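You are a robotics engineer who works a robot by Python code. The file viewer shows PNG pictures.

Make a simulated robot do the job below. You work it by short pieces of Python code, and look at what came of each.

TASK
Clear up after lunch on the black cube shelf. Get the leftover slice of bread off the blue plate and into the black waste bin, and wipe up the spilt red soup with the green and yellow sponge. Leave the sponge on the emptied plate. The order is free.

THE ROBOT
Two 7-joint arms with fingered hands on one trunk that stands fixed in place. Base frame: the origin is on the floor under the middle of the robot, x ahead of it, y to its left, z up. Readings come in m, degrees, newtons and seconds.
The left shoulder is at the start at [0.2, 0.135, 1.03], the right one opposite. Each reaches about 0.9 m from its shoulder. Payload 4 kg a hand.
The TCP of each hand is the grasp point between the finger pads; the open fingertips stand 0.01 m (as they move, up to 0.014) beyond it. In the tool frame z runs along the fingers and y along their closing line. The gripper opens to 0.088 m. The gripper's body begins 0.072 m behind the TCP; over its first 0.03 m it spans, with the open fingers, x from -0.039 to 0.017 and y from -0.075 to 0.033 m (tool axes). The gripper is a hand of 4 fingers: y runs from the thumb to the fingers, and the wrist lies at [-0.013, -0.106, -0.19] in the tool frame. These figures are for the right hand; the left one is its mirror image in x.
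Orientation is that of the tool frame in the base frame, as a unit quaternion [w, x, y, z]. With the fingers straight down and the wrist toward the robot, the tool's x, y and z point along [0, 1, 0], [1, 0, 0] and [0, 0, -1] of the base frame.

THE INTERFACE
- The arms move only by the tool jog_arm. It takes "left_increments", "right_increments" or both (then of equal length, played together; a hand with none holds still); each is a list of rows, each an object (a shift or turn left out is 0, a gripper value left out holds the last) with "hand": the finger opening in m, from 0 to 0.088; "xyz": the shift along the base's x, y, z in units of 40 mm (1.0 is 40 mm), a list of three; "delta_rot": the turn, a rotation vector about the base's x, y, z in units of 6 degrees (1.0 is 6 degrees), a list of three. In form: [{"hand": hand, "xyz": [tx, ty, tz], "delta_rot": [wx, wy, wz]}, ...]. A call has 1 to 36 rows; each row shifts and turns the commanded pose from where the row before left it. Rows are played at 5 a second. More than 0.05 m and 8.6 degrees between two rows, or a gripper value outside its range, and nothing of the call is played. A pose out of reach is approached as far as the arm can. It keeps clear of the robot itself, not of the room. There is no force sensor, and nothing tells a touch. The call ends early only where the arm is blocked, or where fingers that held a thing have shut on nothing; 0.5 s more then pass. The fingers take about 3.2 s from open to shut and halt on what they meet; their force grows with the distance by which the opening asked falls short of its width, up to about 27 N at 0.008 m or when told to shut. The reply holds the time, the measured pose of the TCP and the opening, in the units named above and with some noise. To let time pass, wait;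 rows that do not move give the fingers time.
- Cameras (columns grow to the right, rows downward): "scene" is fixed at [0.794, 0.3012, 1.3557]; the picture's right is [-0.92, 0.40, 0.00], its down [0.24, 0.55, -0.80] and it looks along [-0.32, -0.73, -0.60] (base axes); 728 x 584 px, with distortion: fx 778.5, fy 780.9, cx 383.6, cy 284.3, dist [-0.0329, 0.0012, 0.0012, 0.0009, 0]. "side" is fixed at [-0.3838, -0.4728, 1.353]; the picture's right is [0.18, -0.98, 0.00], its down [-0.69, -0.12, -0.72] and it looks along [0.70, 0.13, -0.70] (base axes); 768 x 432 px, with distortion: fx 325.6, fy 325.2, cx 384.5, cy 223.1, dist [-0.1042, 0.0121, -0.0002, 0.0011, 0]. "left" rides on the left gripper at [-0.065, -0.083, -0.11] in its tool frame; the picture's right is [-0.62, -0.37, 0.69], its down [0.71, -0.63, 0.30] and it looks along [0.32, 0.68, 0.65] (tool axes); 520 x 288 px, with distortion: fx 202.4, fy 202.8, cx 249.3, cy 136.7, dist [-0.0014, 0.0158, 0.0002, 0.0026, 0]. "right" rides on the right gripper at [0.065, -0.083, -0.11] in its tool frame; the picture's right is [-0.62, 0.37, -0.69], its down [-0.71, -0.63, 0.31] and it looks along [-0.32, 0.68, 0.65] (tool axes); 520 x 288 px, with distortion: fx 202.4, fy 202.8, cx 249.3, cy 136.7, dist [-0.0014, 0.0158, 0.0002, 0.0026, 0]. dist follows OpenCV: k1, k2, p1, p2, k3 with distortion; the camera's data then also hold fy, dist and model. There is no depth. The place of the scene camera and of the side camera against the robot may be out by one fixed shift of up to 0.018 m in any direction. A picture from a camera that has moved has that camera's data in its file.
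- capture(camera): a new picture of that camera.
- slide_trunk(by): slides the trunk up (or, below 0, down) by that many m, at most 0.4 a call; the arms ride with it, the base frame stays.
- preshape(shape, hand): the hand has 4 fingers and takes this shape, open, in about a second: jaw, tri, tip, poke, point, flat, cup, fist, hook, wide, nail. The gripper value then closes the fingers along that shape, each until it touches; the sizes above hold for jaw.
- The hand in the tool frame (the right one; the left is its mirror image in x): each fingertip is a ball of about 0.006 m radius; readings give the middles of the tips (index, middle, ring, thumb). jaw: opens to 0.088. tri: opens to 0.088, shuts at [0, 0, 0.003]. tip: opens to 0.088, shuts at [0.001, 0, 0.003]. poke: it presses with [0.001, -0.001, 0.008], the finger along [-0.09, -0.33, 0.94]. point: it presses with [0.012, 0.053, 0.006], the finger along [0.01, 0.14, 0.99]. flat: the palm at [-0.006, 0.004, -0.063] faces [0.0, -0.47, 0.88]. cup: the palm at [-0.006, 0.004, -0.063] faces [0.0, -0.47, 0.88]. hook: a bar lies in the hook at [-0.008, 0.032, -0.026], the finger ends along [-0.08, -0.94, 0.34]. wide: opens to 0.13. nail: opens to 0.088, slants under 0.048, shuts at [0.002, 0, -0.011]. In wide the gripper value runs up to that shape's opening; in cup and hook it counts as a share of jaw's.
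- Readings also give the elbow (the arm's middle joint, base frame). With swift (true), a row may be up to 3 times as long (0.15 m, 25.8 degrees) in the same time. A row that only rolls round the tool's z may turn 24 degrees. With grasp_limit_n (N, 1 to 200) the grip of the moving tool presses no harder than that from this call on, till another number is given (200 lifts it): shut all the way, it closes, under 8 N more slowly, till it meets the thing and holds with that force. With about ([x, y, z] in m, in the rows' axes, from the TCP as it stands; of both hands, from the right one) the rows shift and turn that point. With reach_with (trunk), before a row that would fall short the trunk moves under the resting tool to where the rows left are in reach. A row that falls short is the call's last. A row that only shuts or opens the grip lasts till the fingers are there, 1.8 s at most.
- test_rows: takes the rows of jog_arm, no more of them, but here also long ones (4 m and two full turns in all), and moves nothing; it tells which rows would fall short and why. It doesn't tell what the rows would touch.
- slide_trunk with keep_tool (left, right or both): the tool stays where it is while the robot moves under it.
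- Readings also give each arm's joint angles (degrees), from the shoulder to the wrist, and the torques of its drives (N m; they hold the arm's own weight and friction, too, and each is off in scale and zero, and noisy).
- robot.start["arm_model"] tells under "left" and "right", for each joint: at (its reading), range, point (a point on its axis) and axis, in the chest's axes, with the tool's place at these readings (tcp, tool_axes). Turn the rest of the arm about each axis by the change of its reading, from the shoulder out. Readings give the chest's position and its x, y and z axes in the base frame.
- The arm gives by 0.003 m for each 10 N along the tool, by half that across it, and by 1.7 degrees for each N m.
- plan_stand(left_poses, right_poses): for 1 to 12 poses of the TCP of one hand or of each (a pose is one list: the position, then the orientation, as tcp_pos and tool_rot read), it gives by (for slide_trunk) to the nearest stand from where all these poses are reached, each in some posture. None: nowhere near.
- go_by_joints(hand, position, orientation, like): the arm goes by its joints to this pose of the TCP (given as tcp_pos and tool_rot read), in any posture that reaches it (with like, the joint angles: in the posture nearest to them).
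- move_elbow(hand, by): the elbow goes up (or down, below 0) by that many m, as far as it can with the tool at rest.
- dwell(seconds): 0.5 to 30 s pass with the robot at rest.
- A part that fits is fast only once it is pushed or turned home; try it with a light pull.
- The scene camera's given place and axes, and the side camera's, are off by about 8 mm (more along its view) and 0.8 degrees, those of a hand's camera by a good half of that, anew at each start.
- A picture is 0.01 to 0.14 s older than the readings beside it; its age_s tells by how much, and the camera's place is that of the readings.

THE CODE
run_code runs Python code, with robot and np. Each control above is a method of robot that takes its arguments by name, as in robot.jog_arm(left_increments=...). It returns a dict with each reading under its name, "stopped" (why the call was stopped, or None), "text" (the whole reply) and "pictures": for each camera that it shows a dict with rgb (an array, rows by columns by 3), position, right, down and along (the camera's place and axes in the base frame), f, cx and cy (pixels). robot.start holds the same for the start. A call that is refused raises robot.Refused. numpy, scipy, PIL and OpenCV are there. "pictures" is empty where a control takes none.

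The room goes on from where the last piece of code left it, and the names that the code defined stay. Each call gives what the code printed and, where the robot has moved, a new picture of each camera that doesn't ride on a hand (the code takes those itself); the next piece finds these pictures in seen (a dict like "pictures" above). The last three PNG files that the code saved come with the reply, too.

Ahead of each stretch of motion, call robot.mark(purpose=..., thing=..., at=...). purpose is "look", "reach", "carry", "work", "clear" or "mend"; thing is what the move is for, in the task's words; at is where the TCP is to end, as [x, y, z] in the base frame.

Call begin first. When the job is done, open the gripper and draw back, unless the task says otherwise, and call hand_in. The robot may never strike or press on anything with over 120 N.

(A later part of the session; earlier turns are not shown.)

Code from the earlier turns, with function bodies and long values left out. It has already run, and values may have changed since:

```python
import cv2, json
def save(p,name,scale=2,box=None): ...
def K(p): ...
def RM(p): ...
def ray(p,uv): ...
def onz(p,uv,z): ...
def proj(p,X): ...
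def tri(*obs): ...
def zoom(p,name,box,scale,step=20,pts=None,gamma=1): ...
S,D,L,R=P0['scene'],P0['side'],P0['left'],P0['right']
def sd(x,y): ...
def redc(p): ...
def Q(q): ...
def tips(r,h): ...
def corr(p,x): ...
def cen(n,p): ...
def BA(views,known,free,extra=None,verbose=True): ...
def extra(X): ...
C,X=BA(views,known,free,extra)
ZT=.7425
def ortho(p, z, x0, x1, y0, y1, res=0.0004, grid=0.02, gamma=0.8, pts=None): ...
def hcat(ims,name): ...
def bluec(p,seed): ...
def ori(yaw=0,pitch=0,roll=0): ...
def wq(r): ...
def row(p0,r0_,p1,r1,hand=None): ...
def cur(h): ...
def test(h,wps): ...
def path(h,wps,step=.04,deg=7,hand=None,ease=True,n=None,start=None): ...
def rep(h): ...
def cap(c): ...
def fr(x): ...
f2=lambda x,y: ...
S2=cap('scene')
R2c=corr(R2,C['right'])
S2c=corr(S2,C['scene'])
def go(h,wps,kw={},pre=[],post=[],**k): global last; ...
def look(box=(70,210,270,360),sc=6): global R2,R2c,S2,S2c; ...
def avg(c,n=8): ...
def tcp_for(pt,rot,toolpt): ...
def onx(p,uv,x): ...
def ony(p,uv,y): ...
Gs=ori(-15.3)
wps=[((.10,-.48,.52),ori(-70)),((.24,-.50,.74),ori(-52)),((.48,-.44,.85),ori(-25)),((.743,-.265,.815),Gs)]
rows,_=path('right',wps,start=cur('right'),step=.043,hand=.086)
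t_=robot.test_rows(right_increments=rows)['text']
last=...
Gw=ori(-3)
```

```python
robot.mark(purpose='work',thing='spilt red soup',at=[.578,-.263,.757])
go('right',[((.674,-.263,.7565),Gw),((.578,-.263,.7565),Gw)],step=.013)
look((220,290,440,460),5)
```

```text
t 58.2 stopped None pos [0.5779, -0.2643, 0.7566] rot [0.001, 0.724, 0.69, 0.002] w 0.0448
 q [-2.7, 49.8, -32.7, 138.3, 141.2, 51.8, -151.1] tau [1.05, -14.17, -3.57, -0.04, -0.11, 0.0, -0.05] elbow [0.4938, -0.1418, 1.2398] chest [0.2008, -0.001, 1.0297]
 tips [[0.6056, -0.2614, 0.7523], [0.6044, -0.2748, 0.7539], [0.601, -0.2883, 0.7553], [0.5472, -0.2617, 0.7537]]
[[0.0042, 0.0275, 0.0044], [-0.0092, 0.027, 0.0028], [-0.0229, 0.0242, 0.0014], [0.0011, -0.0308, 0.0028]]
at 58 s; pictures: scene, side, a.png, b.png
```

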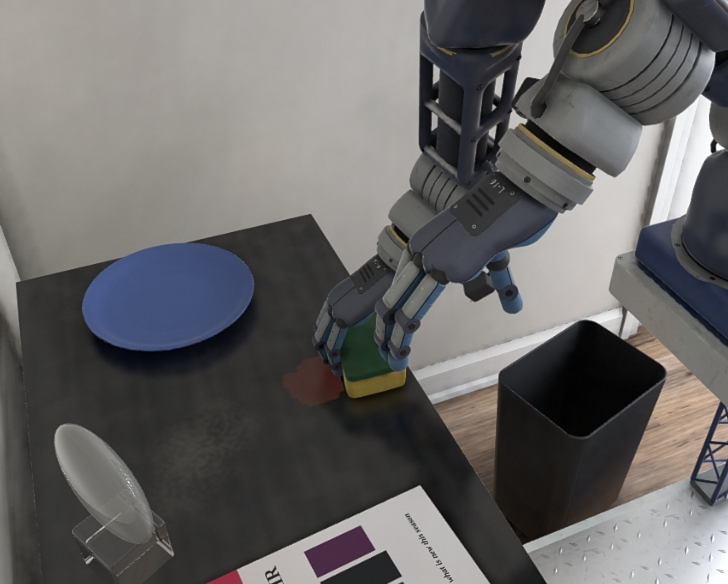

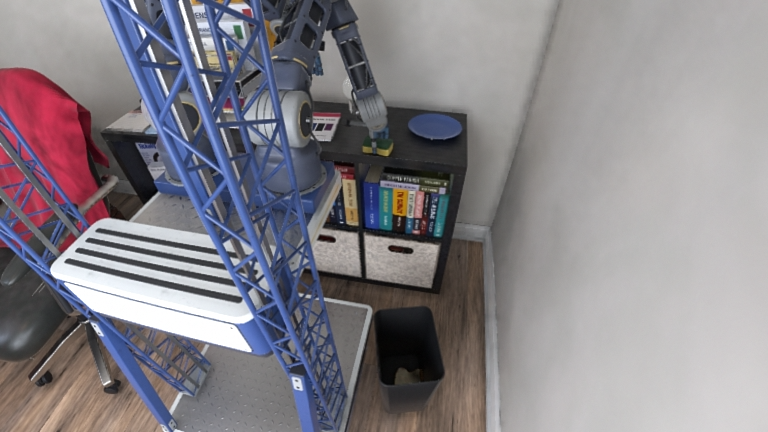

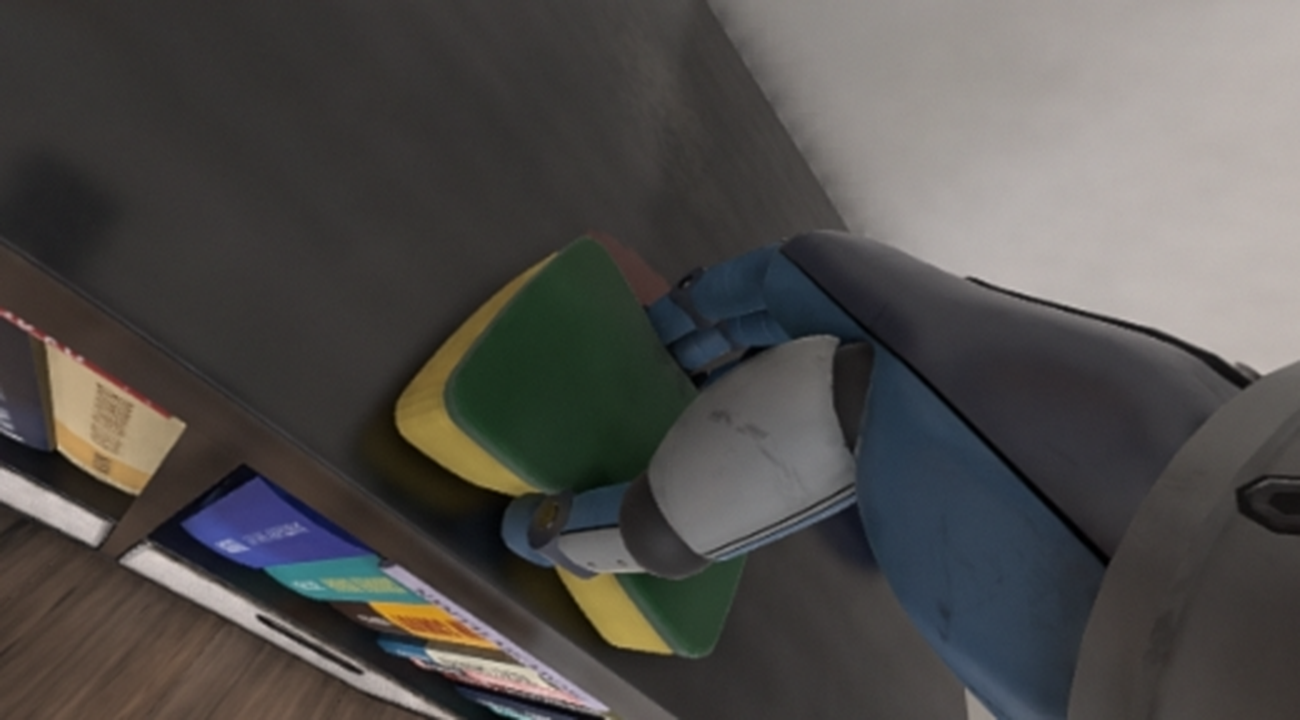

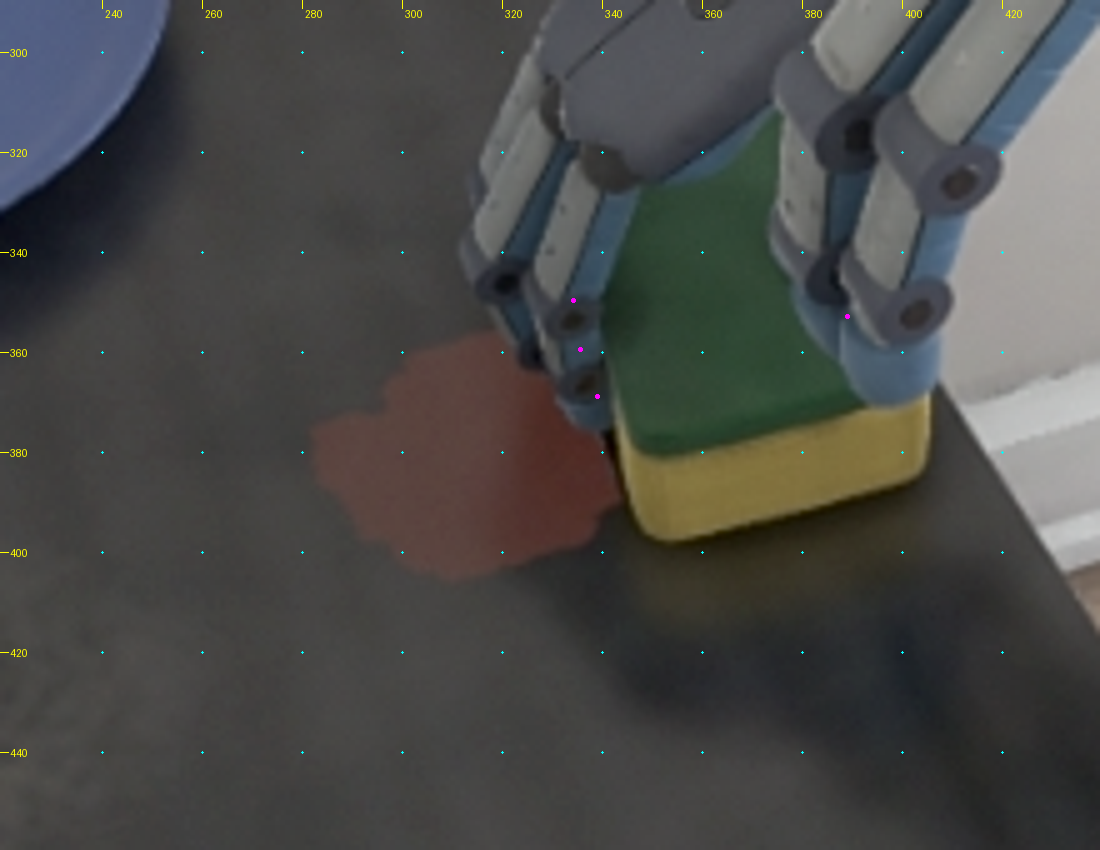

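```python
robot.mark(purpose='work',thing='spilt red soup',at=[.685,-.263,.7565])
go('right',[((.685,-.263,.7565),Gw)],step=.013)
look((220,290,440,460),5)
def stain():
    Sa,La,Ra=avg('scene'),avg('left'),avg('right')
    hcat([ortho(p,ZT,.51,.77,-.36,-.17,res=.00045,gamma=.7) for p in (Sa,La,Ra)],'c.png')
stain()
```

```text
t 60.7 stopped None pos [0.6827, -0.2629, 0.7558] rot [0.0, 0.723, 0.691, 0.0] w 0.0455
 q [-3.0, 51.1, -27.6, 119.6, 135.6, 36.0, -138.0] tau [0.48, -17.32, -3.07, -2.13, 0.07, 0.4, -0.07] elbow [0.5024, -0.1354, 1.2299] chest [0.202, 0.0006, 1.0285]
 tips [[0.7091, -0.2606, 0.7527], [0.7075, -0.2725, 0.7529], [0.7048, -0.2873, 0.7554], [0.6513, -0.2601, 0.7525]]
[[0.0035, 0.0263, 0.0031], [-0.0085, 0.0252, 0.0029], [-0.0234, 0.0232, 0.0004], [0.0014, -0.0315, 0.0033]]
at 61 s; pictures: scene, side, a.png, b.png, c.png
```

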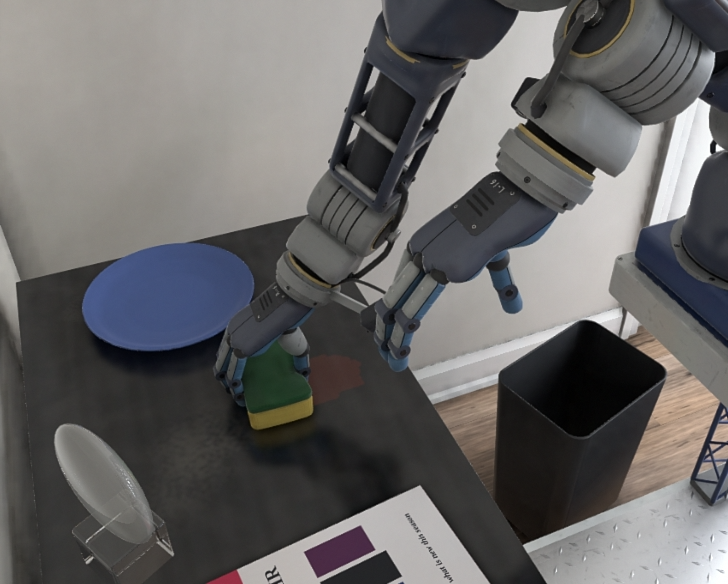

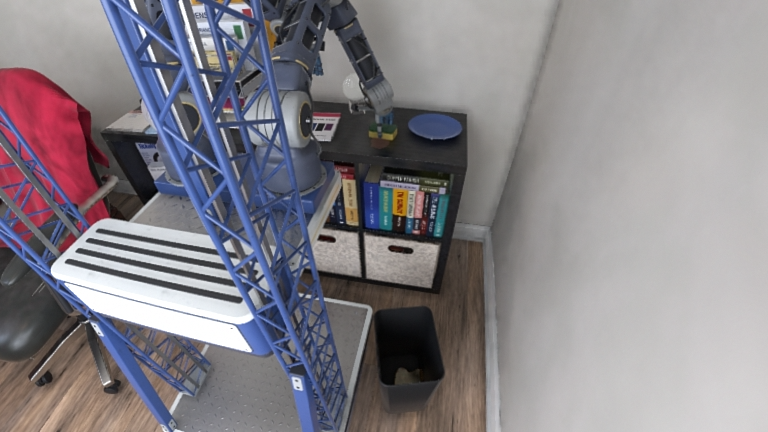

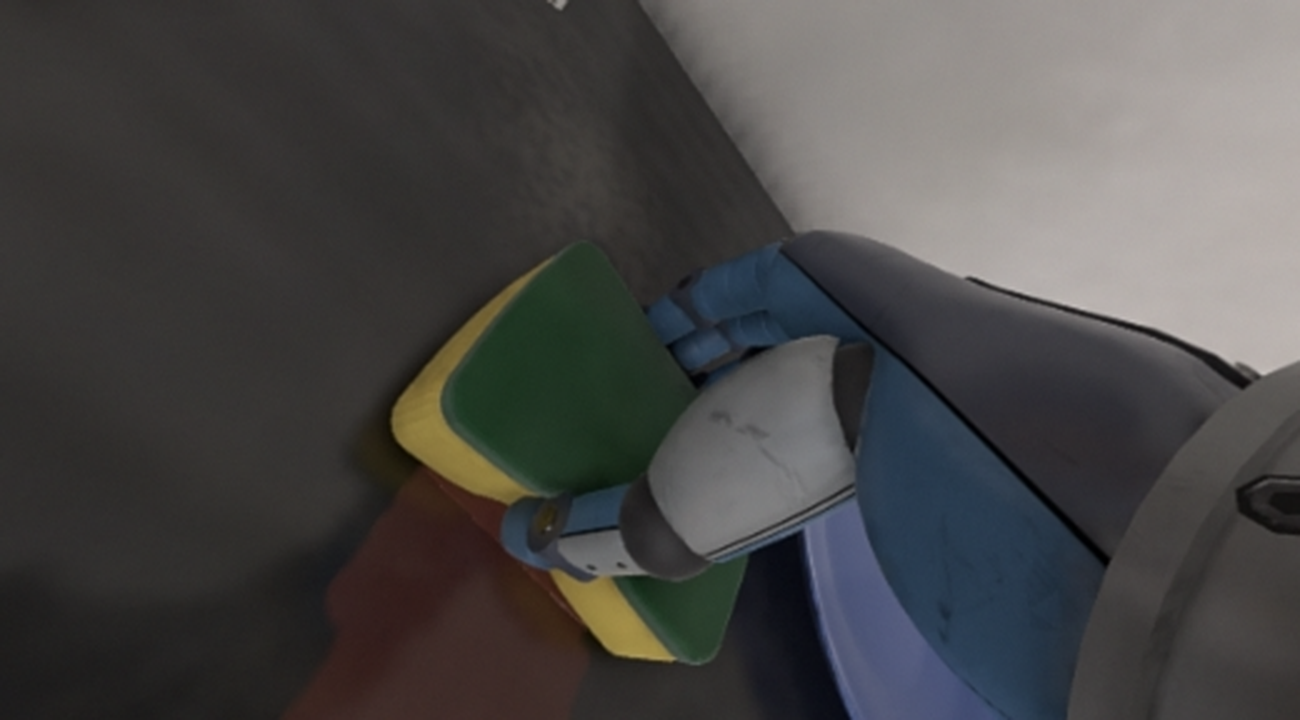

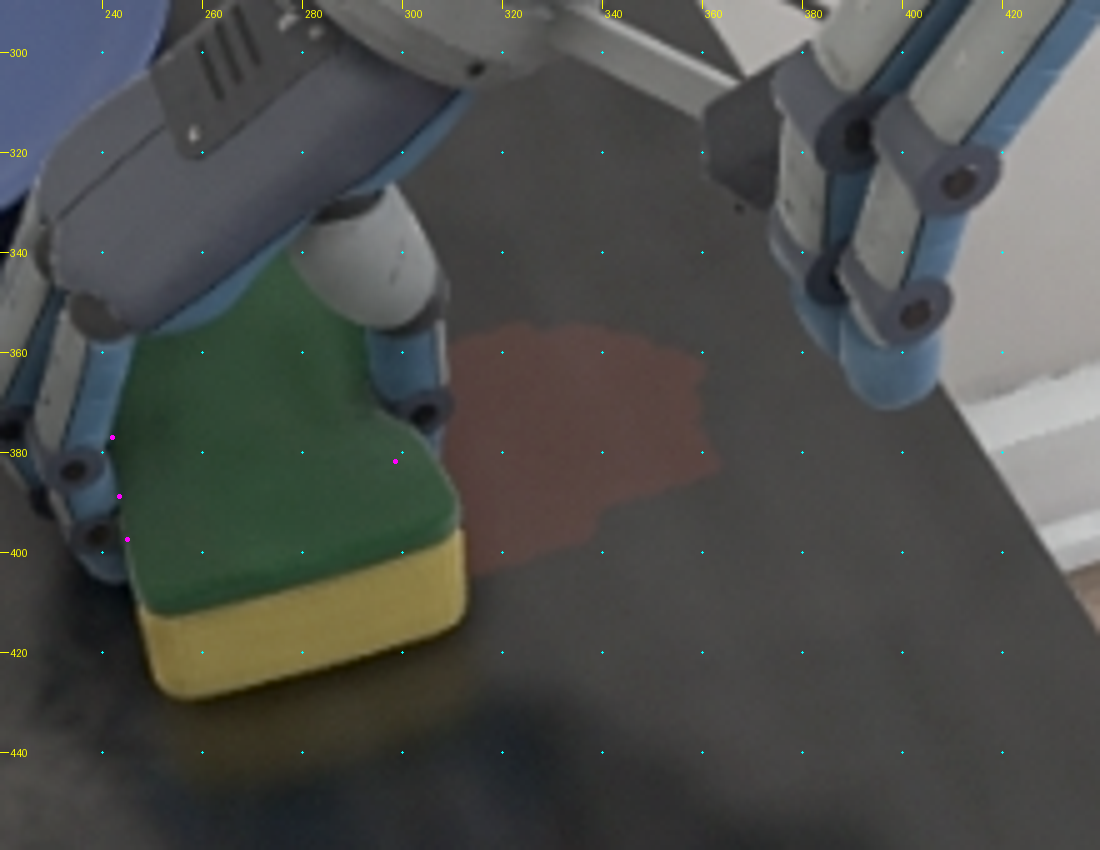

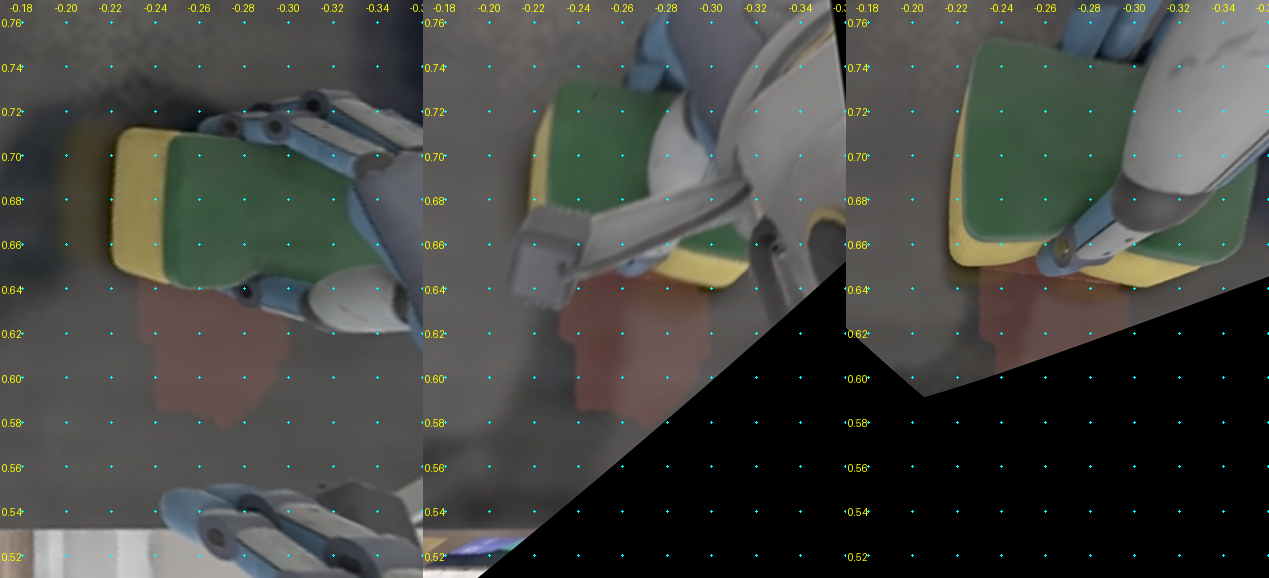

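```python
def redness(p):
    a=np.asarray(p['rgb']).astype(float)
    return [(a[v-3:v+4,u-3:u+4,0]-a[v-3:v+4,u-3:u+4,1]).mean().round(1) for u,v in[(320,365),(322,380),(322,395),(338,365),(338,382),(352,368),(352,380),(350,415)]]
print(redness(S),redness(S2))
def rub(n,x0=.573,x1=.68,y=-.263,z=.7562,k=8,xe=None):
    global last
    p,r=cur('right');rows=[]
    for i in range(n):
        xa=p[0];xb=x0 if (i%2==0)==(cur('right')[0][0]>.63) else x1
        if xe and i==n-1: xb=xe
        for j in range(1,k+1):
            q=np.array([xa+(xb-xa)*(1-np.cos(np.pi*j/k))/2,y,z]);rows.append(row(p,r,q,Gw));p,r=q,Gw
    robot.mark(purpose='work',thing='spilt red soup',at=p.tolist())
    last=robot.jog_arm(right_increments=rows);rep('right')
rub(4,xe=.685)
look((220,290,440,460),5);stain();print(redness(S2))
```

```text
[np.float64(54.6), np.float64(56.9), np.float64(38.5), np.float64(54.5), np.float64(51.1), np.float64(46.7), np.float64(30.2), np.float64(1.1)] [np.float64(17.9), np.float64(18.6), np.float64(17.1), np.float64(18.2), np.float64(17.8), np.float64(18.1), np.float64(18.3), np.float64(0.8)]
t 67.4 stopped None pos [0.6862, -0.2631, 0.759] rot [0.0, 0.727, 0.687, 0.001] w 0.0453
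 q [-2.9, 50.9, -27.4, 119.1, 135.5, 35.2, -137.4] tau [0.86, -18.01, -3.4, -1.97, 0.13, 0.45, -0.07] elbow [0.5015, -0.1335, 1.2304] chest [0.202, 0.0006, 1.029]
 tips [[0.7147, -0.2605, 0.7549], [0.7134, -0.2739, 0.7559], [0.708, -0.2878, 0.7586], [0.6553, -0.2597, 0.7562]]
[[0.0042, 0.0283, 0.0041], [-0.0092, 0.0278, 0.0031], [-0.0234, 0.0232, 0.0004], [0.0016, -0.031, 0.0028]]
[np.float64(9.4), np.float64(9.2), np.float64(9.2), np.float64(9.3), np.float64(10.0), np.float64(9.4), np.float64(9.8), np.float64(0.6)]
at 67 s; pictures: scene, side, a.png, b.png, c.png
```

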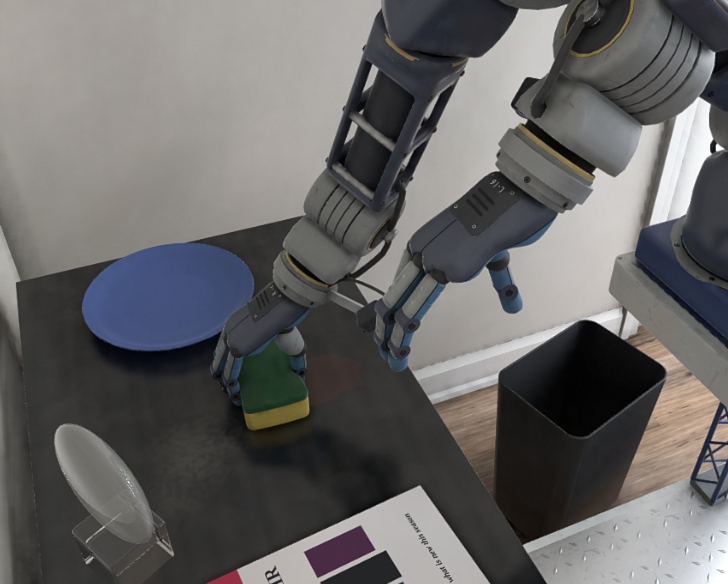

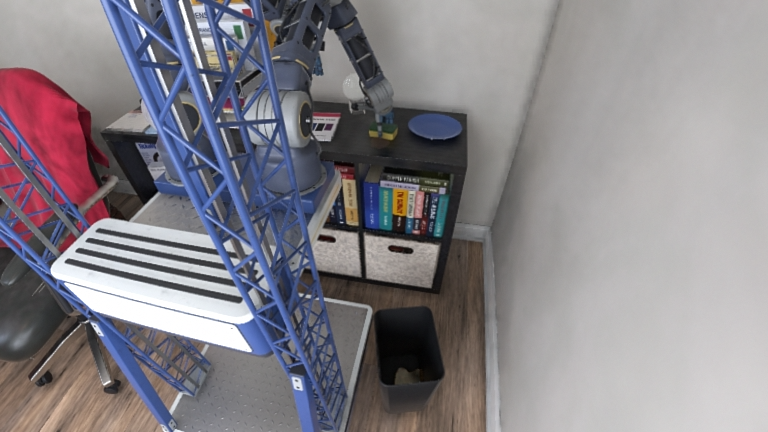

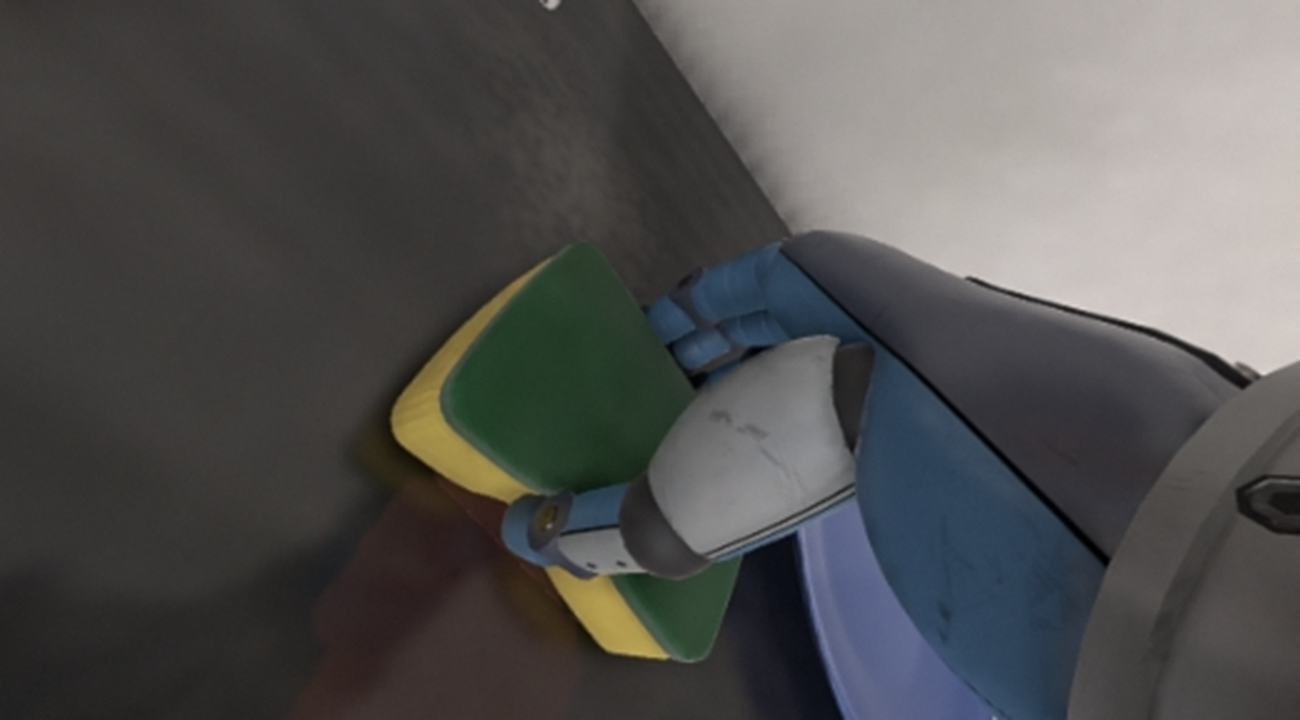

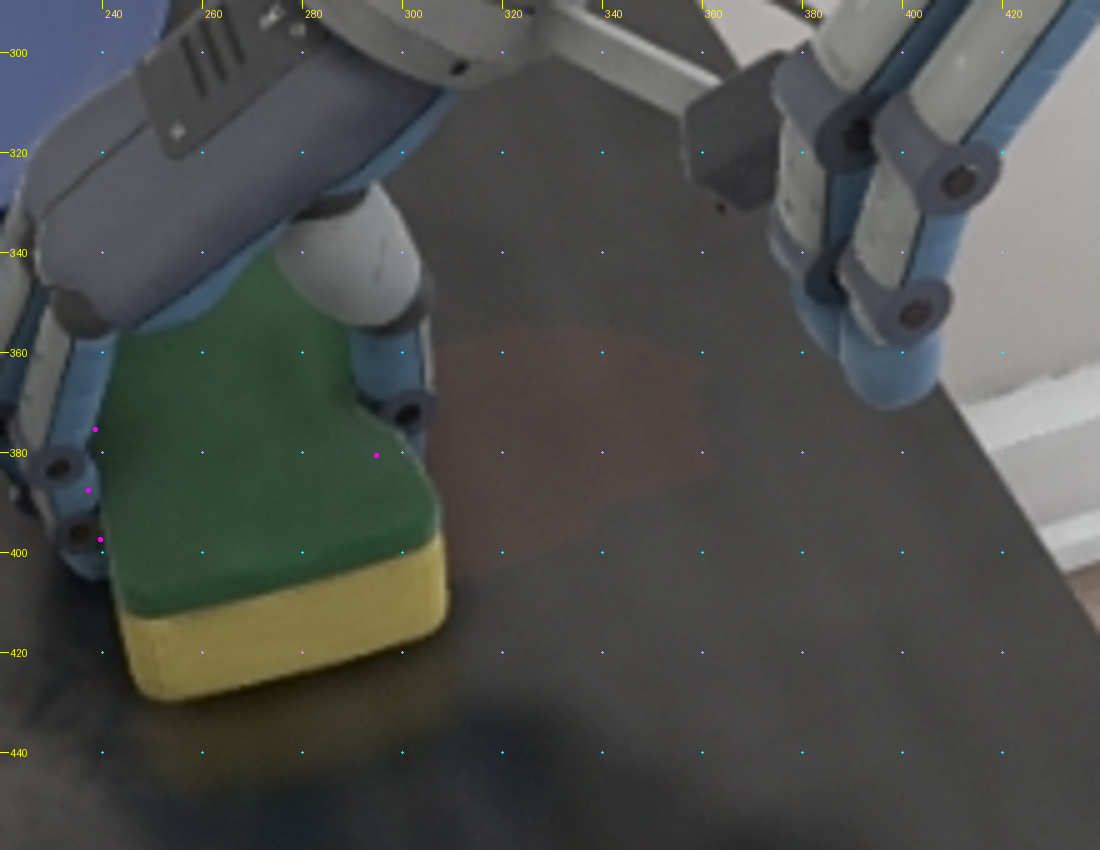

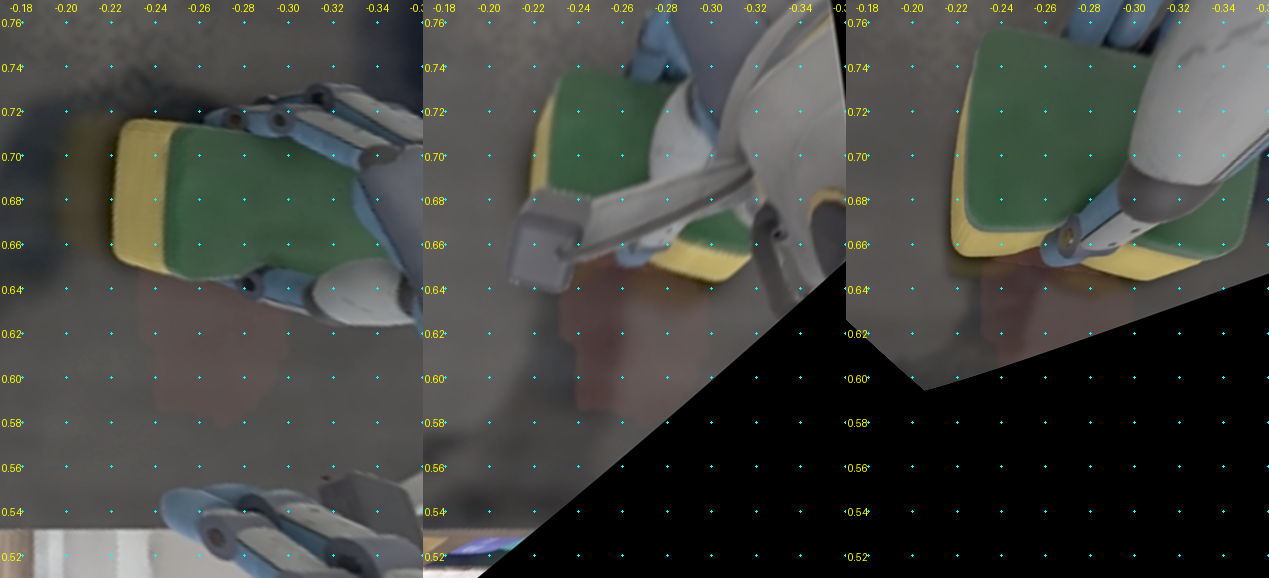

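```python
rub(4,z=.7566,xe=.685)
look((220,290,440,460),5);stain();print(redness(S2))
```

```text
t 74.1 stopped None pos [0.6835, -0.2646, 0.7556] rot [0.0, 0.727, 0.687, 0.001] w 0.0473
 q [-2.9, 51.4, -27.7, 119.3, 135.8, 35.8, -137.7] tau [0.1, -17.75, -2.46, -2.28, 0.09, 0.39, -0.05] elbow [0.5045, -0.136, 1.2288] chest [0.2007, 0.0015, 1.0301]
 tips [[0.712, -0.262, 0.7515], [0.7107, -0.2754, 0.7525], [0.7133, -0.2893, 0.7551], [0.6512, -0.2626, 0.7524]]
[[0.0042, 0.0283, 0.0041], [-0.0092, 0.0278, 0.0031], [-0.023, 0.0311, 0.0005], [0.0002, -0.0324, 0.0032]]
[np.float64(4.5), np.float64(4.7), np.float64(4.3), np.float64(4.5), np.float64(4.4), np.float64(4.1), np.float64(3.9), np.float64(1.1)]
at 74 s; pictures: scene, side, a.png, b.png, c.png
```

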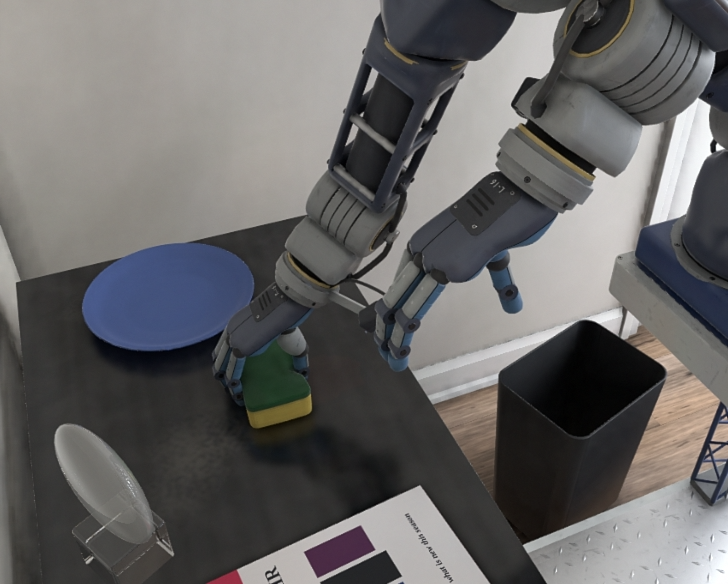

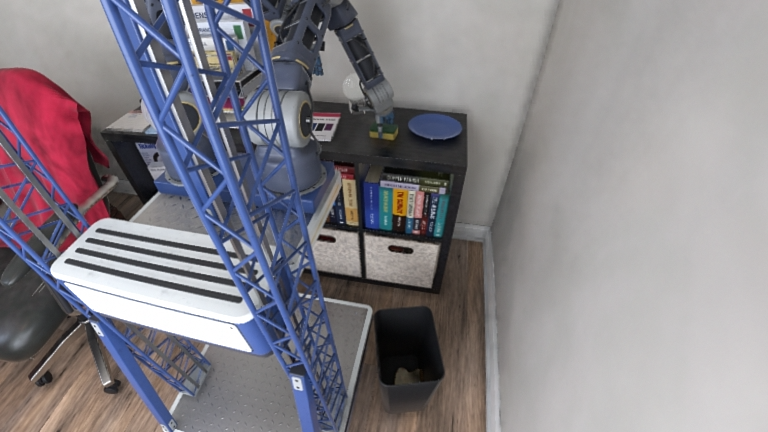

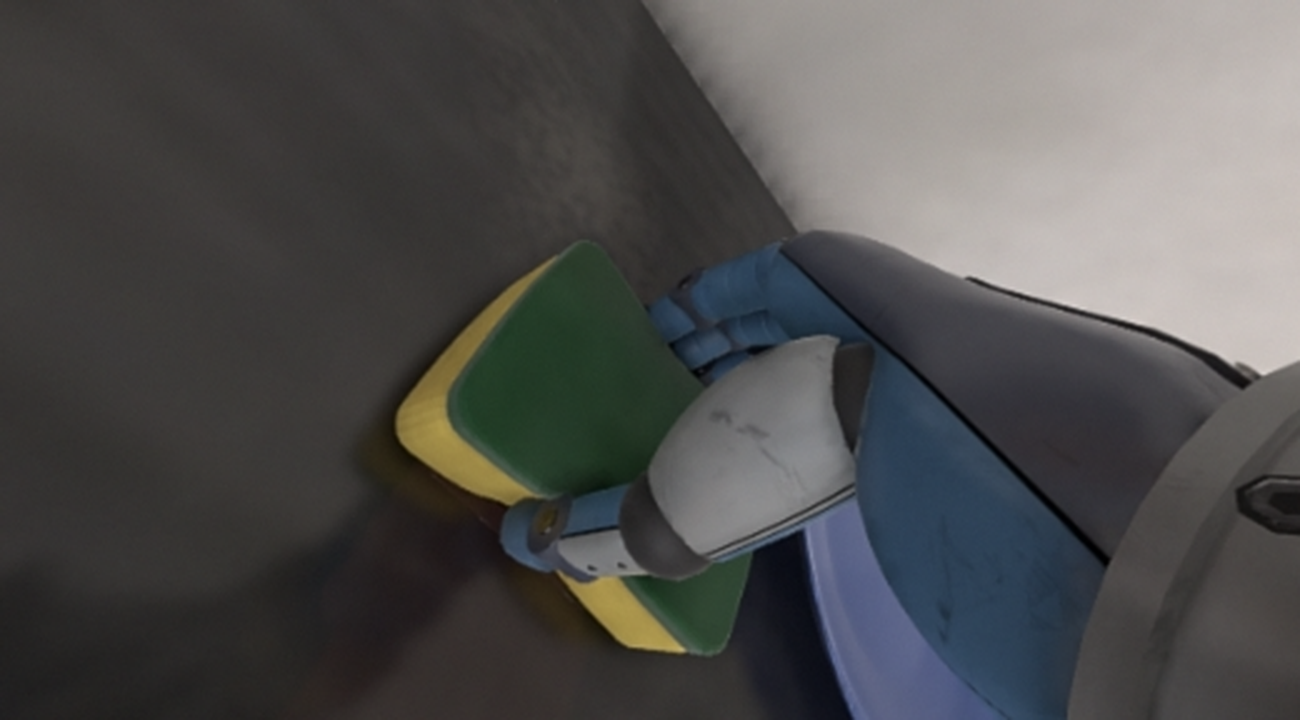

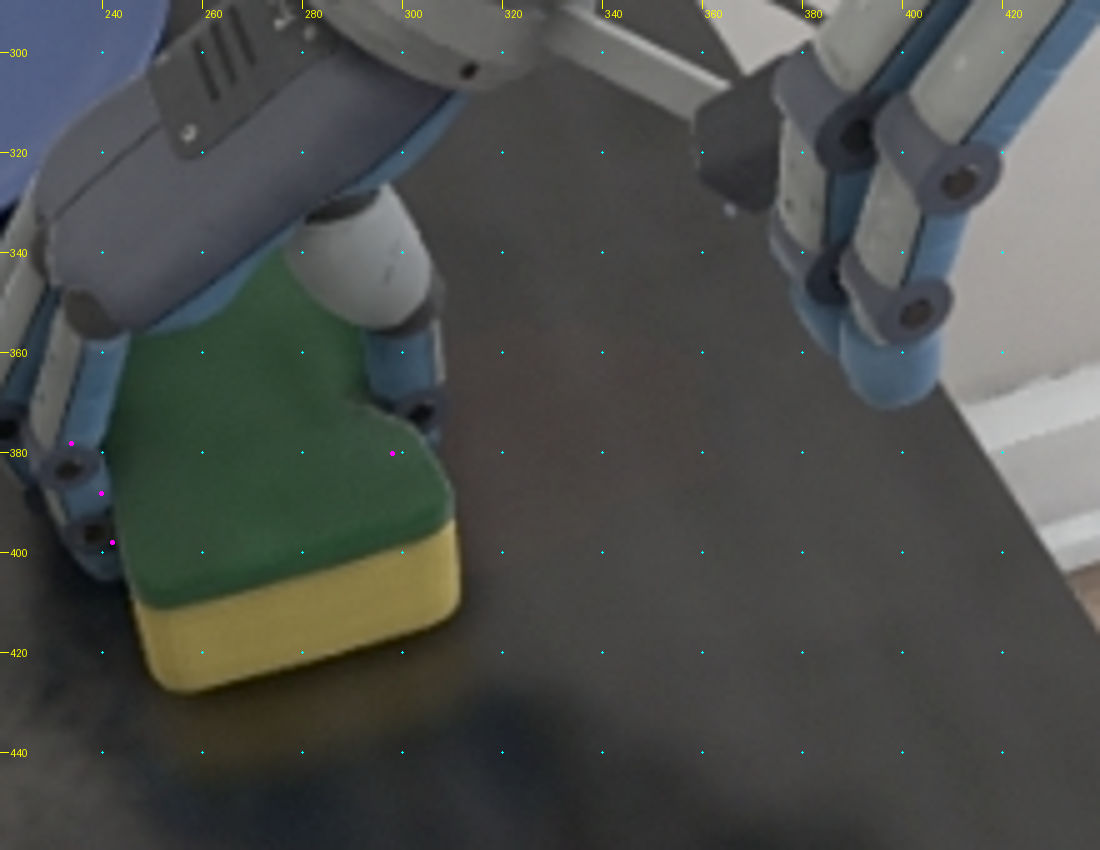

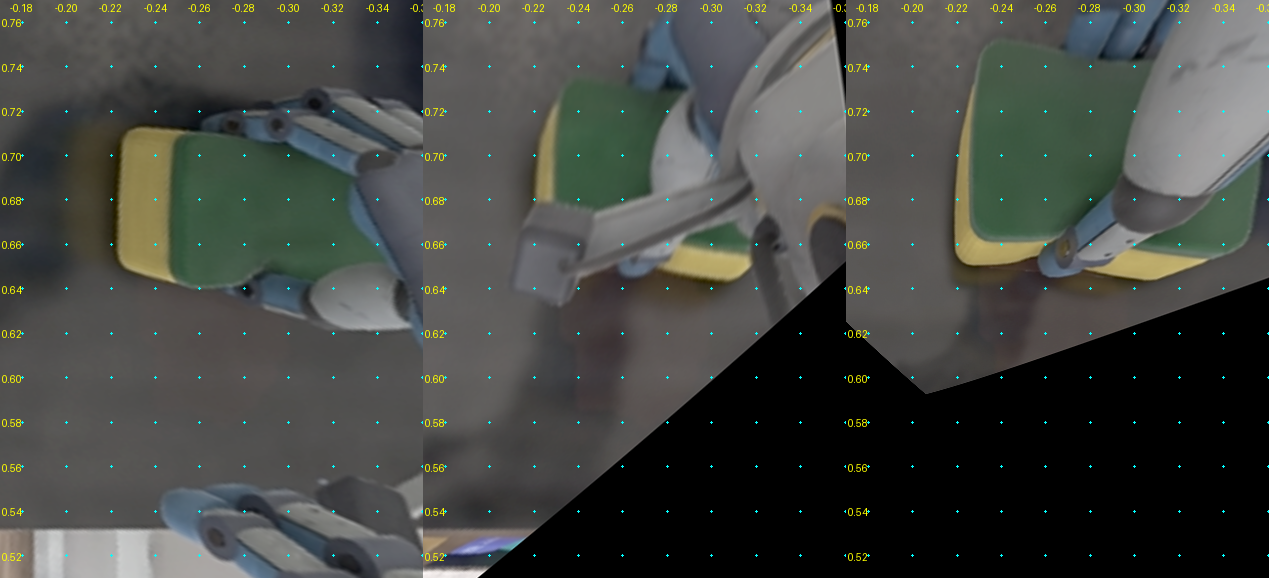

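```python
p,r=cur('right');rows=[]
for xb in (.573,.68,.573,.71):
    xa=p[0];k=8 if xb<.7 else 9
    for j in range(1,k+1):
        q=np.array([xa+(xb-xa)*(1-np.cos(np.pi*j/k))/2,-.262,.756]);rows.append(row(p,r,q,Gw,.045));p,r=q,Gw
robot.mark(purpose='work',thing='spilt red soup',at=p.tolist())
last=robot.jog_arm(right_increments=rows);rep('right')
look((200,290,420,460),5);print(redness(S2))
def redmap(name):
    ims=[]
    for c in('scene','left'):
        ps=[cap(c) for i in range(8)];a=np.mean([q['rgb'] for q in ps],0);p=corr(ps[0],C[c])
        m=np.clip(cv2.GaussianBlur(a[...,0]-a[...,1],(0,0),1)*20+40,0,255);p['rgb']=np.dstack([m]*3)
        ims.append(ortho(p,ZT,.51,.77,-.36,-.17,res=.00045,gamma=1))
    hcat(ims,name)
redmap('c.png')
```

```text
t 81.0 stopped None pos [0.7121, -0.2616, 0.7546] rot [0.0, 0.724, 0.69, -0.003] w 0.0444
 q [-2.4, 52.2, -25.7, 114.2, 133.5, 31.7, -134.6] tau [0.59, -17.78, -3.16, -2.34, 0.19, 0.45, -0.12] elbow [0.5054, -0.1394, 1.2267] chest [0.2008, 0.0015, 1.0299]
 tips [[0.7403, -0.2582, 0.752], [0.7386, -0.2713, 0.7504], [0.7421, -0.2874, 0.7541], [0.6812, -0.2595, 0.7527]]
[[0.0048, 0.028, 0.0025], [-0.0084, 0.027, 0.0041], [-0.0243, 0.0312, 0.0005], [0.0006, -0.031, 0.002]]
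[np.float64(1.7), np.float64(2.2), np.float64(2.0), np.float64(2.0), np.float64(2.0), np.float64(1.3), np.float64(1.7), np.float64(0.7)]
at 81 s; pictures: scene, side, a.png, b.png, c.png
```

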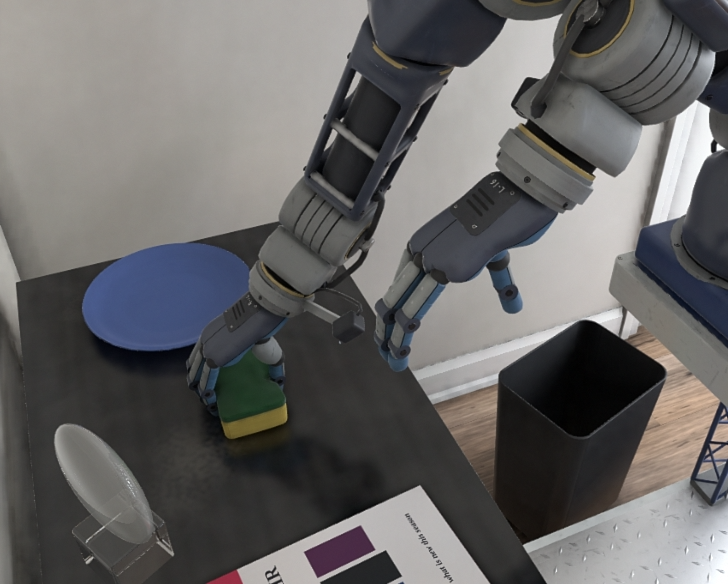

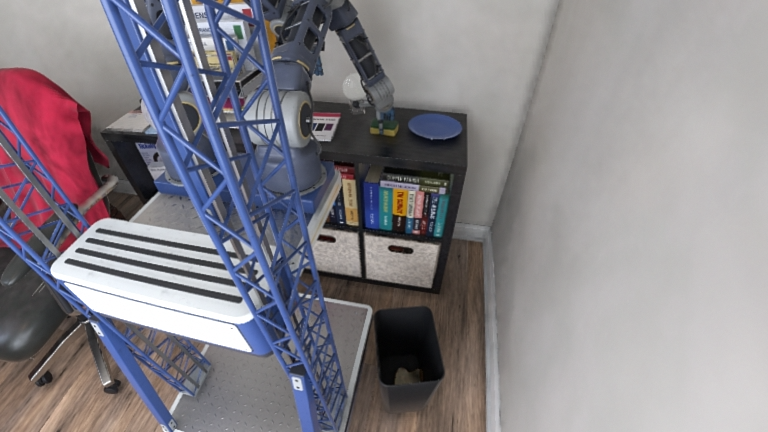

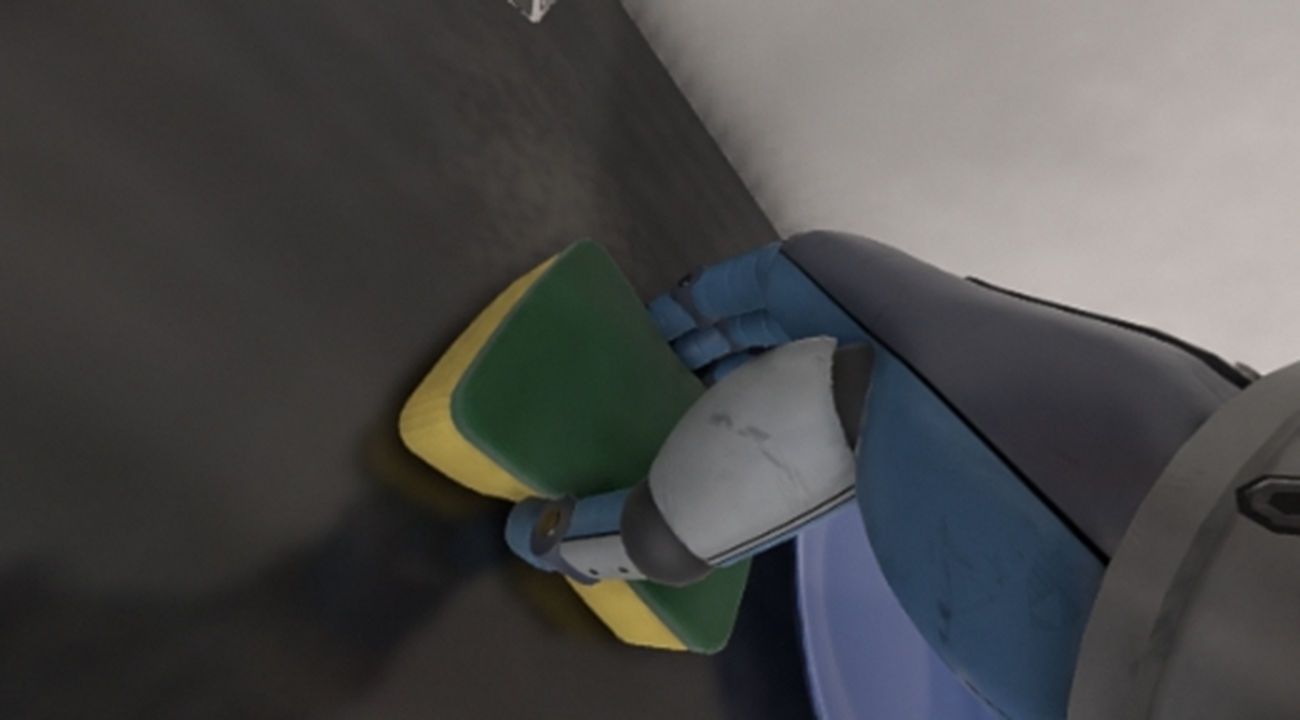

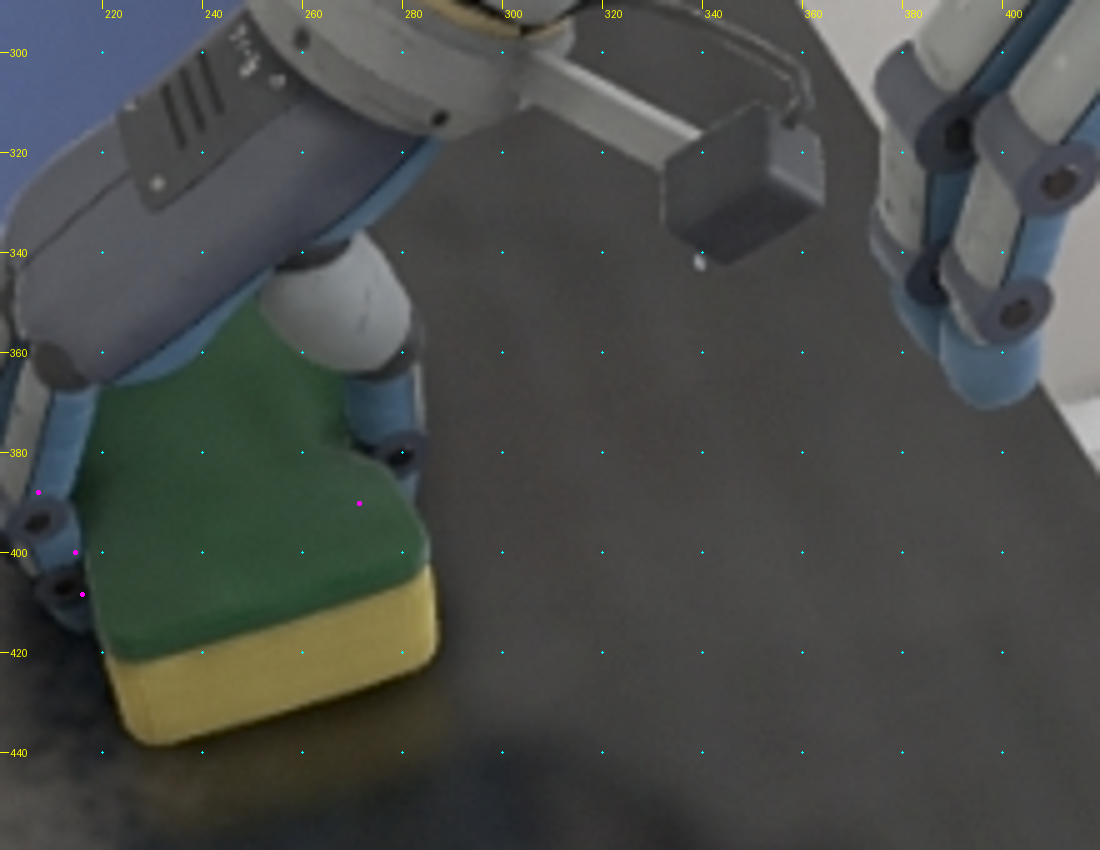

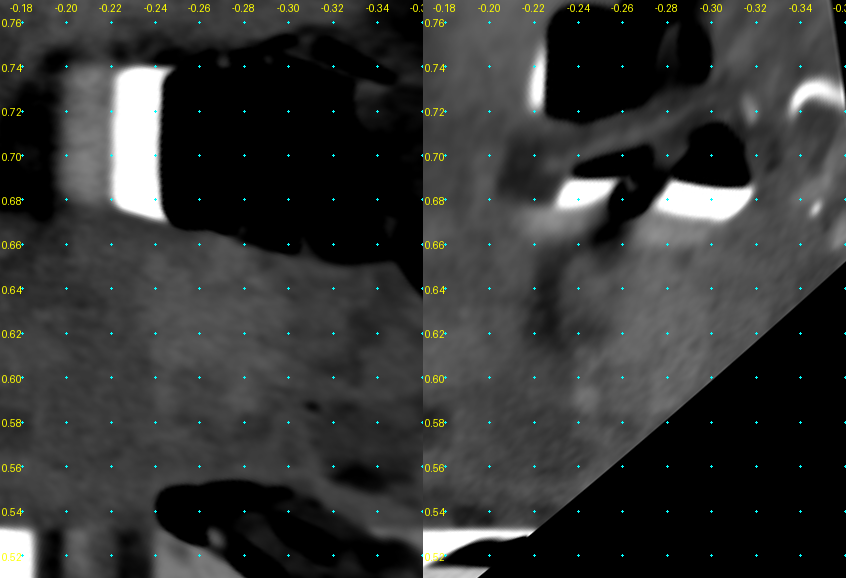

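```python
robot.mark(purpose='carry',thing='green and yellow sponge',at=[.753,-.442,.766])
go('right',[((.716,-.275,.798),Gw),((.735,-.36,.812),Gw),((.752,-.438,.795),Gw),((.753,-.442,.766),Gw)],step=.025)
look((70,190,270,360),6)
```

```text
t 83.8 stopped None pos [0.7515, -0.4405, 0.7647] rot [0.001, 0.727, 0.687, 0.003] w 0.045
 q [22.4, 59.5, -20.0, 86.5, 94.2, 31.6, -108.0] tau [0.87, -22.01, -2.54, -4.3, 0.17, 0.12, -0.08] elbow [0.4992, -0.2734, 1.1845] chest [0.2009, 0.0012, 1.0297]
 tips [[0.7797, -0.4373, 0.7624], [0.778, -0.4504, 0.7607], [0.7813, -0.4665, 0.7643], [0.7206, -0.4381, 0.7625]]
[[0.0048, 0.028, 0.0025], [-0.0084, 0.027, 0.0041], [-0.0243, 0.0312, 0.0005], [0.0006, -0.031, 0.002]]
at 84 s; pictures: scene, side, a.png, b.png
```

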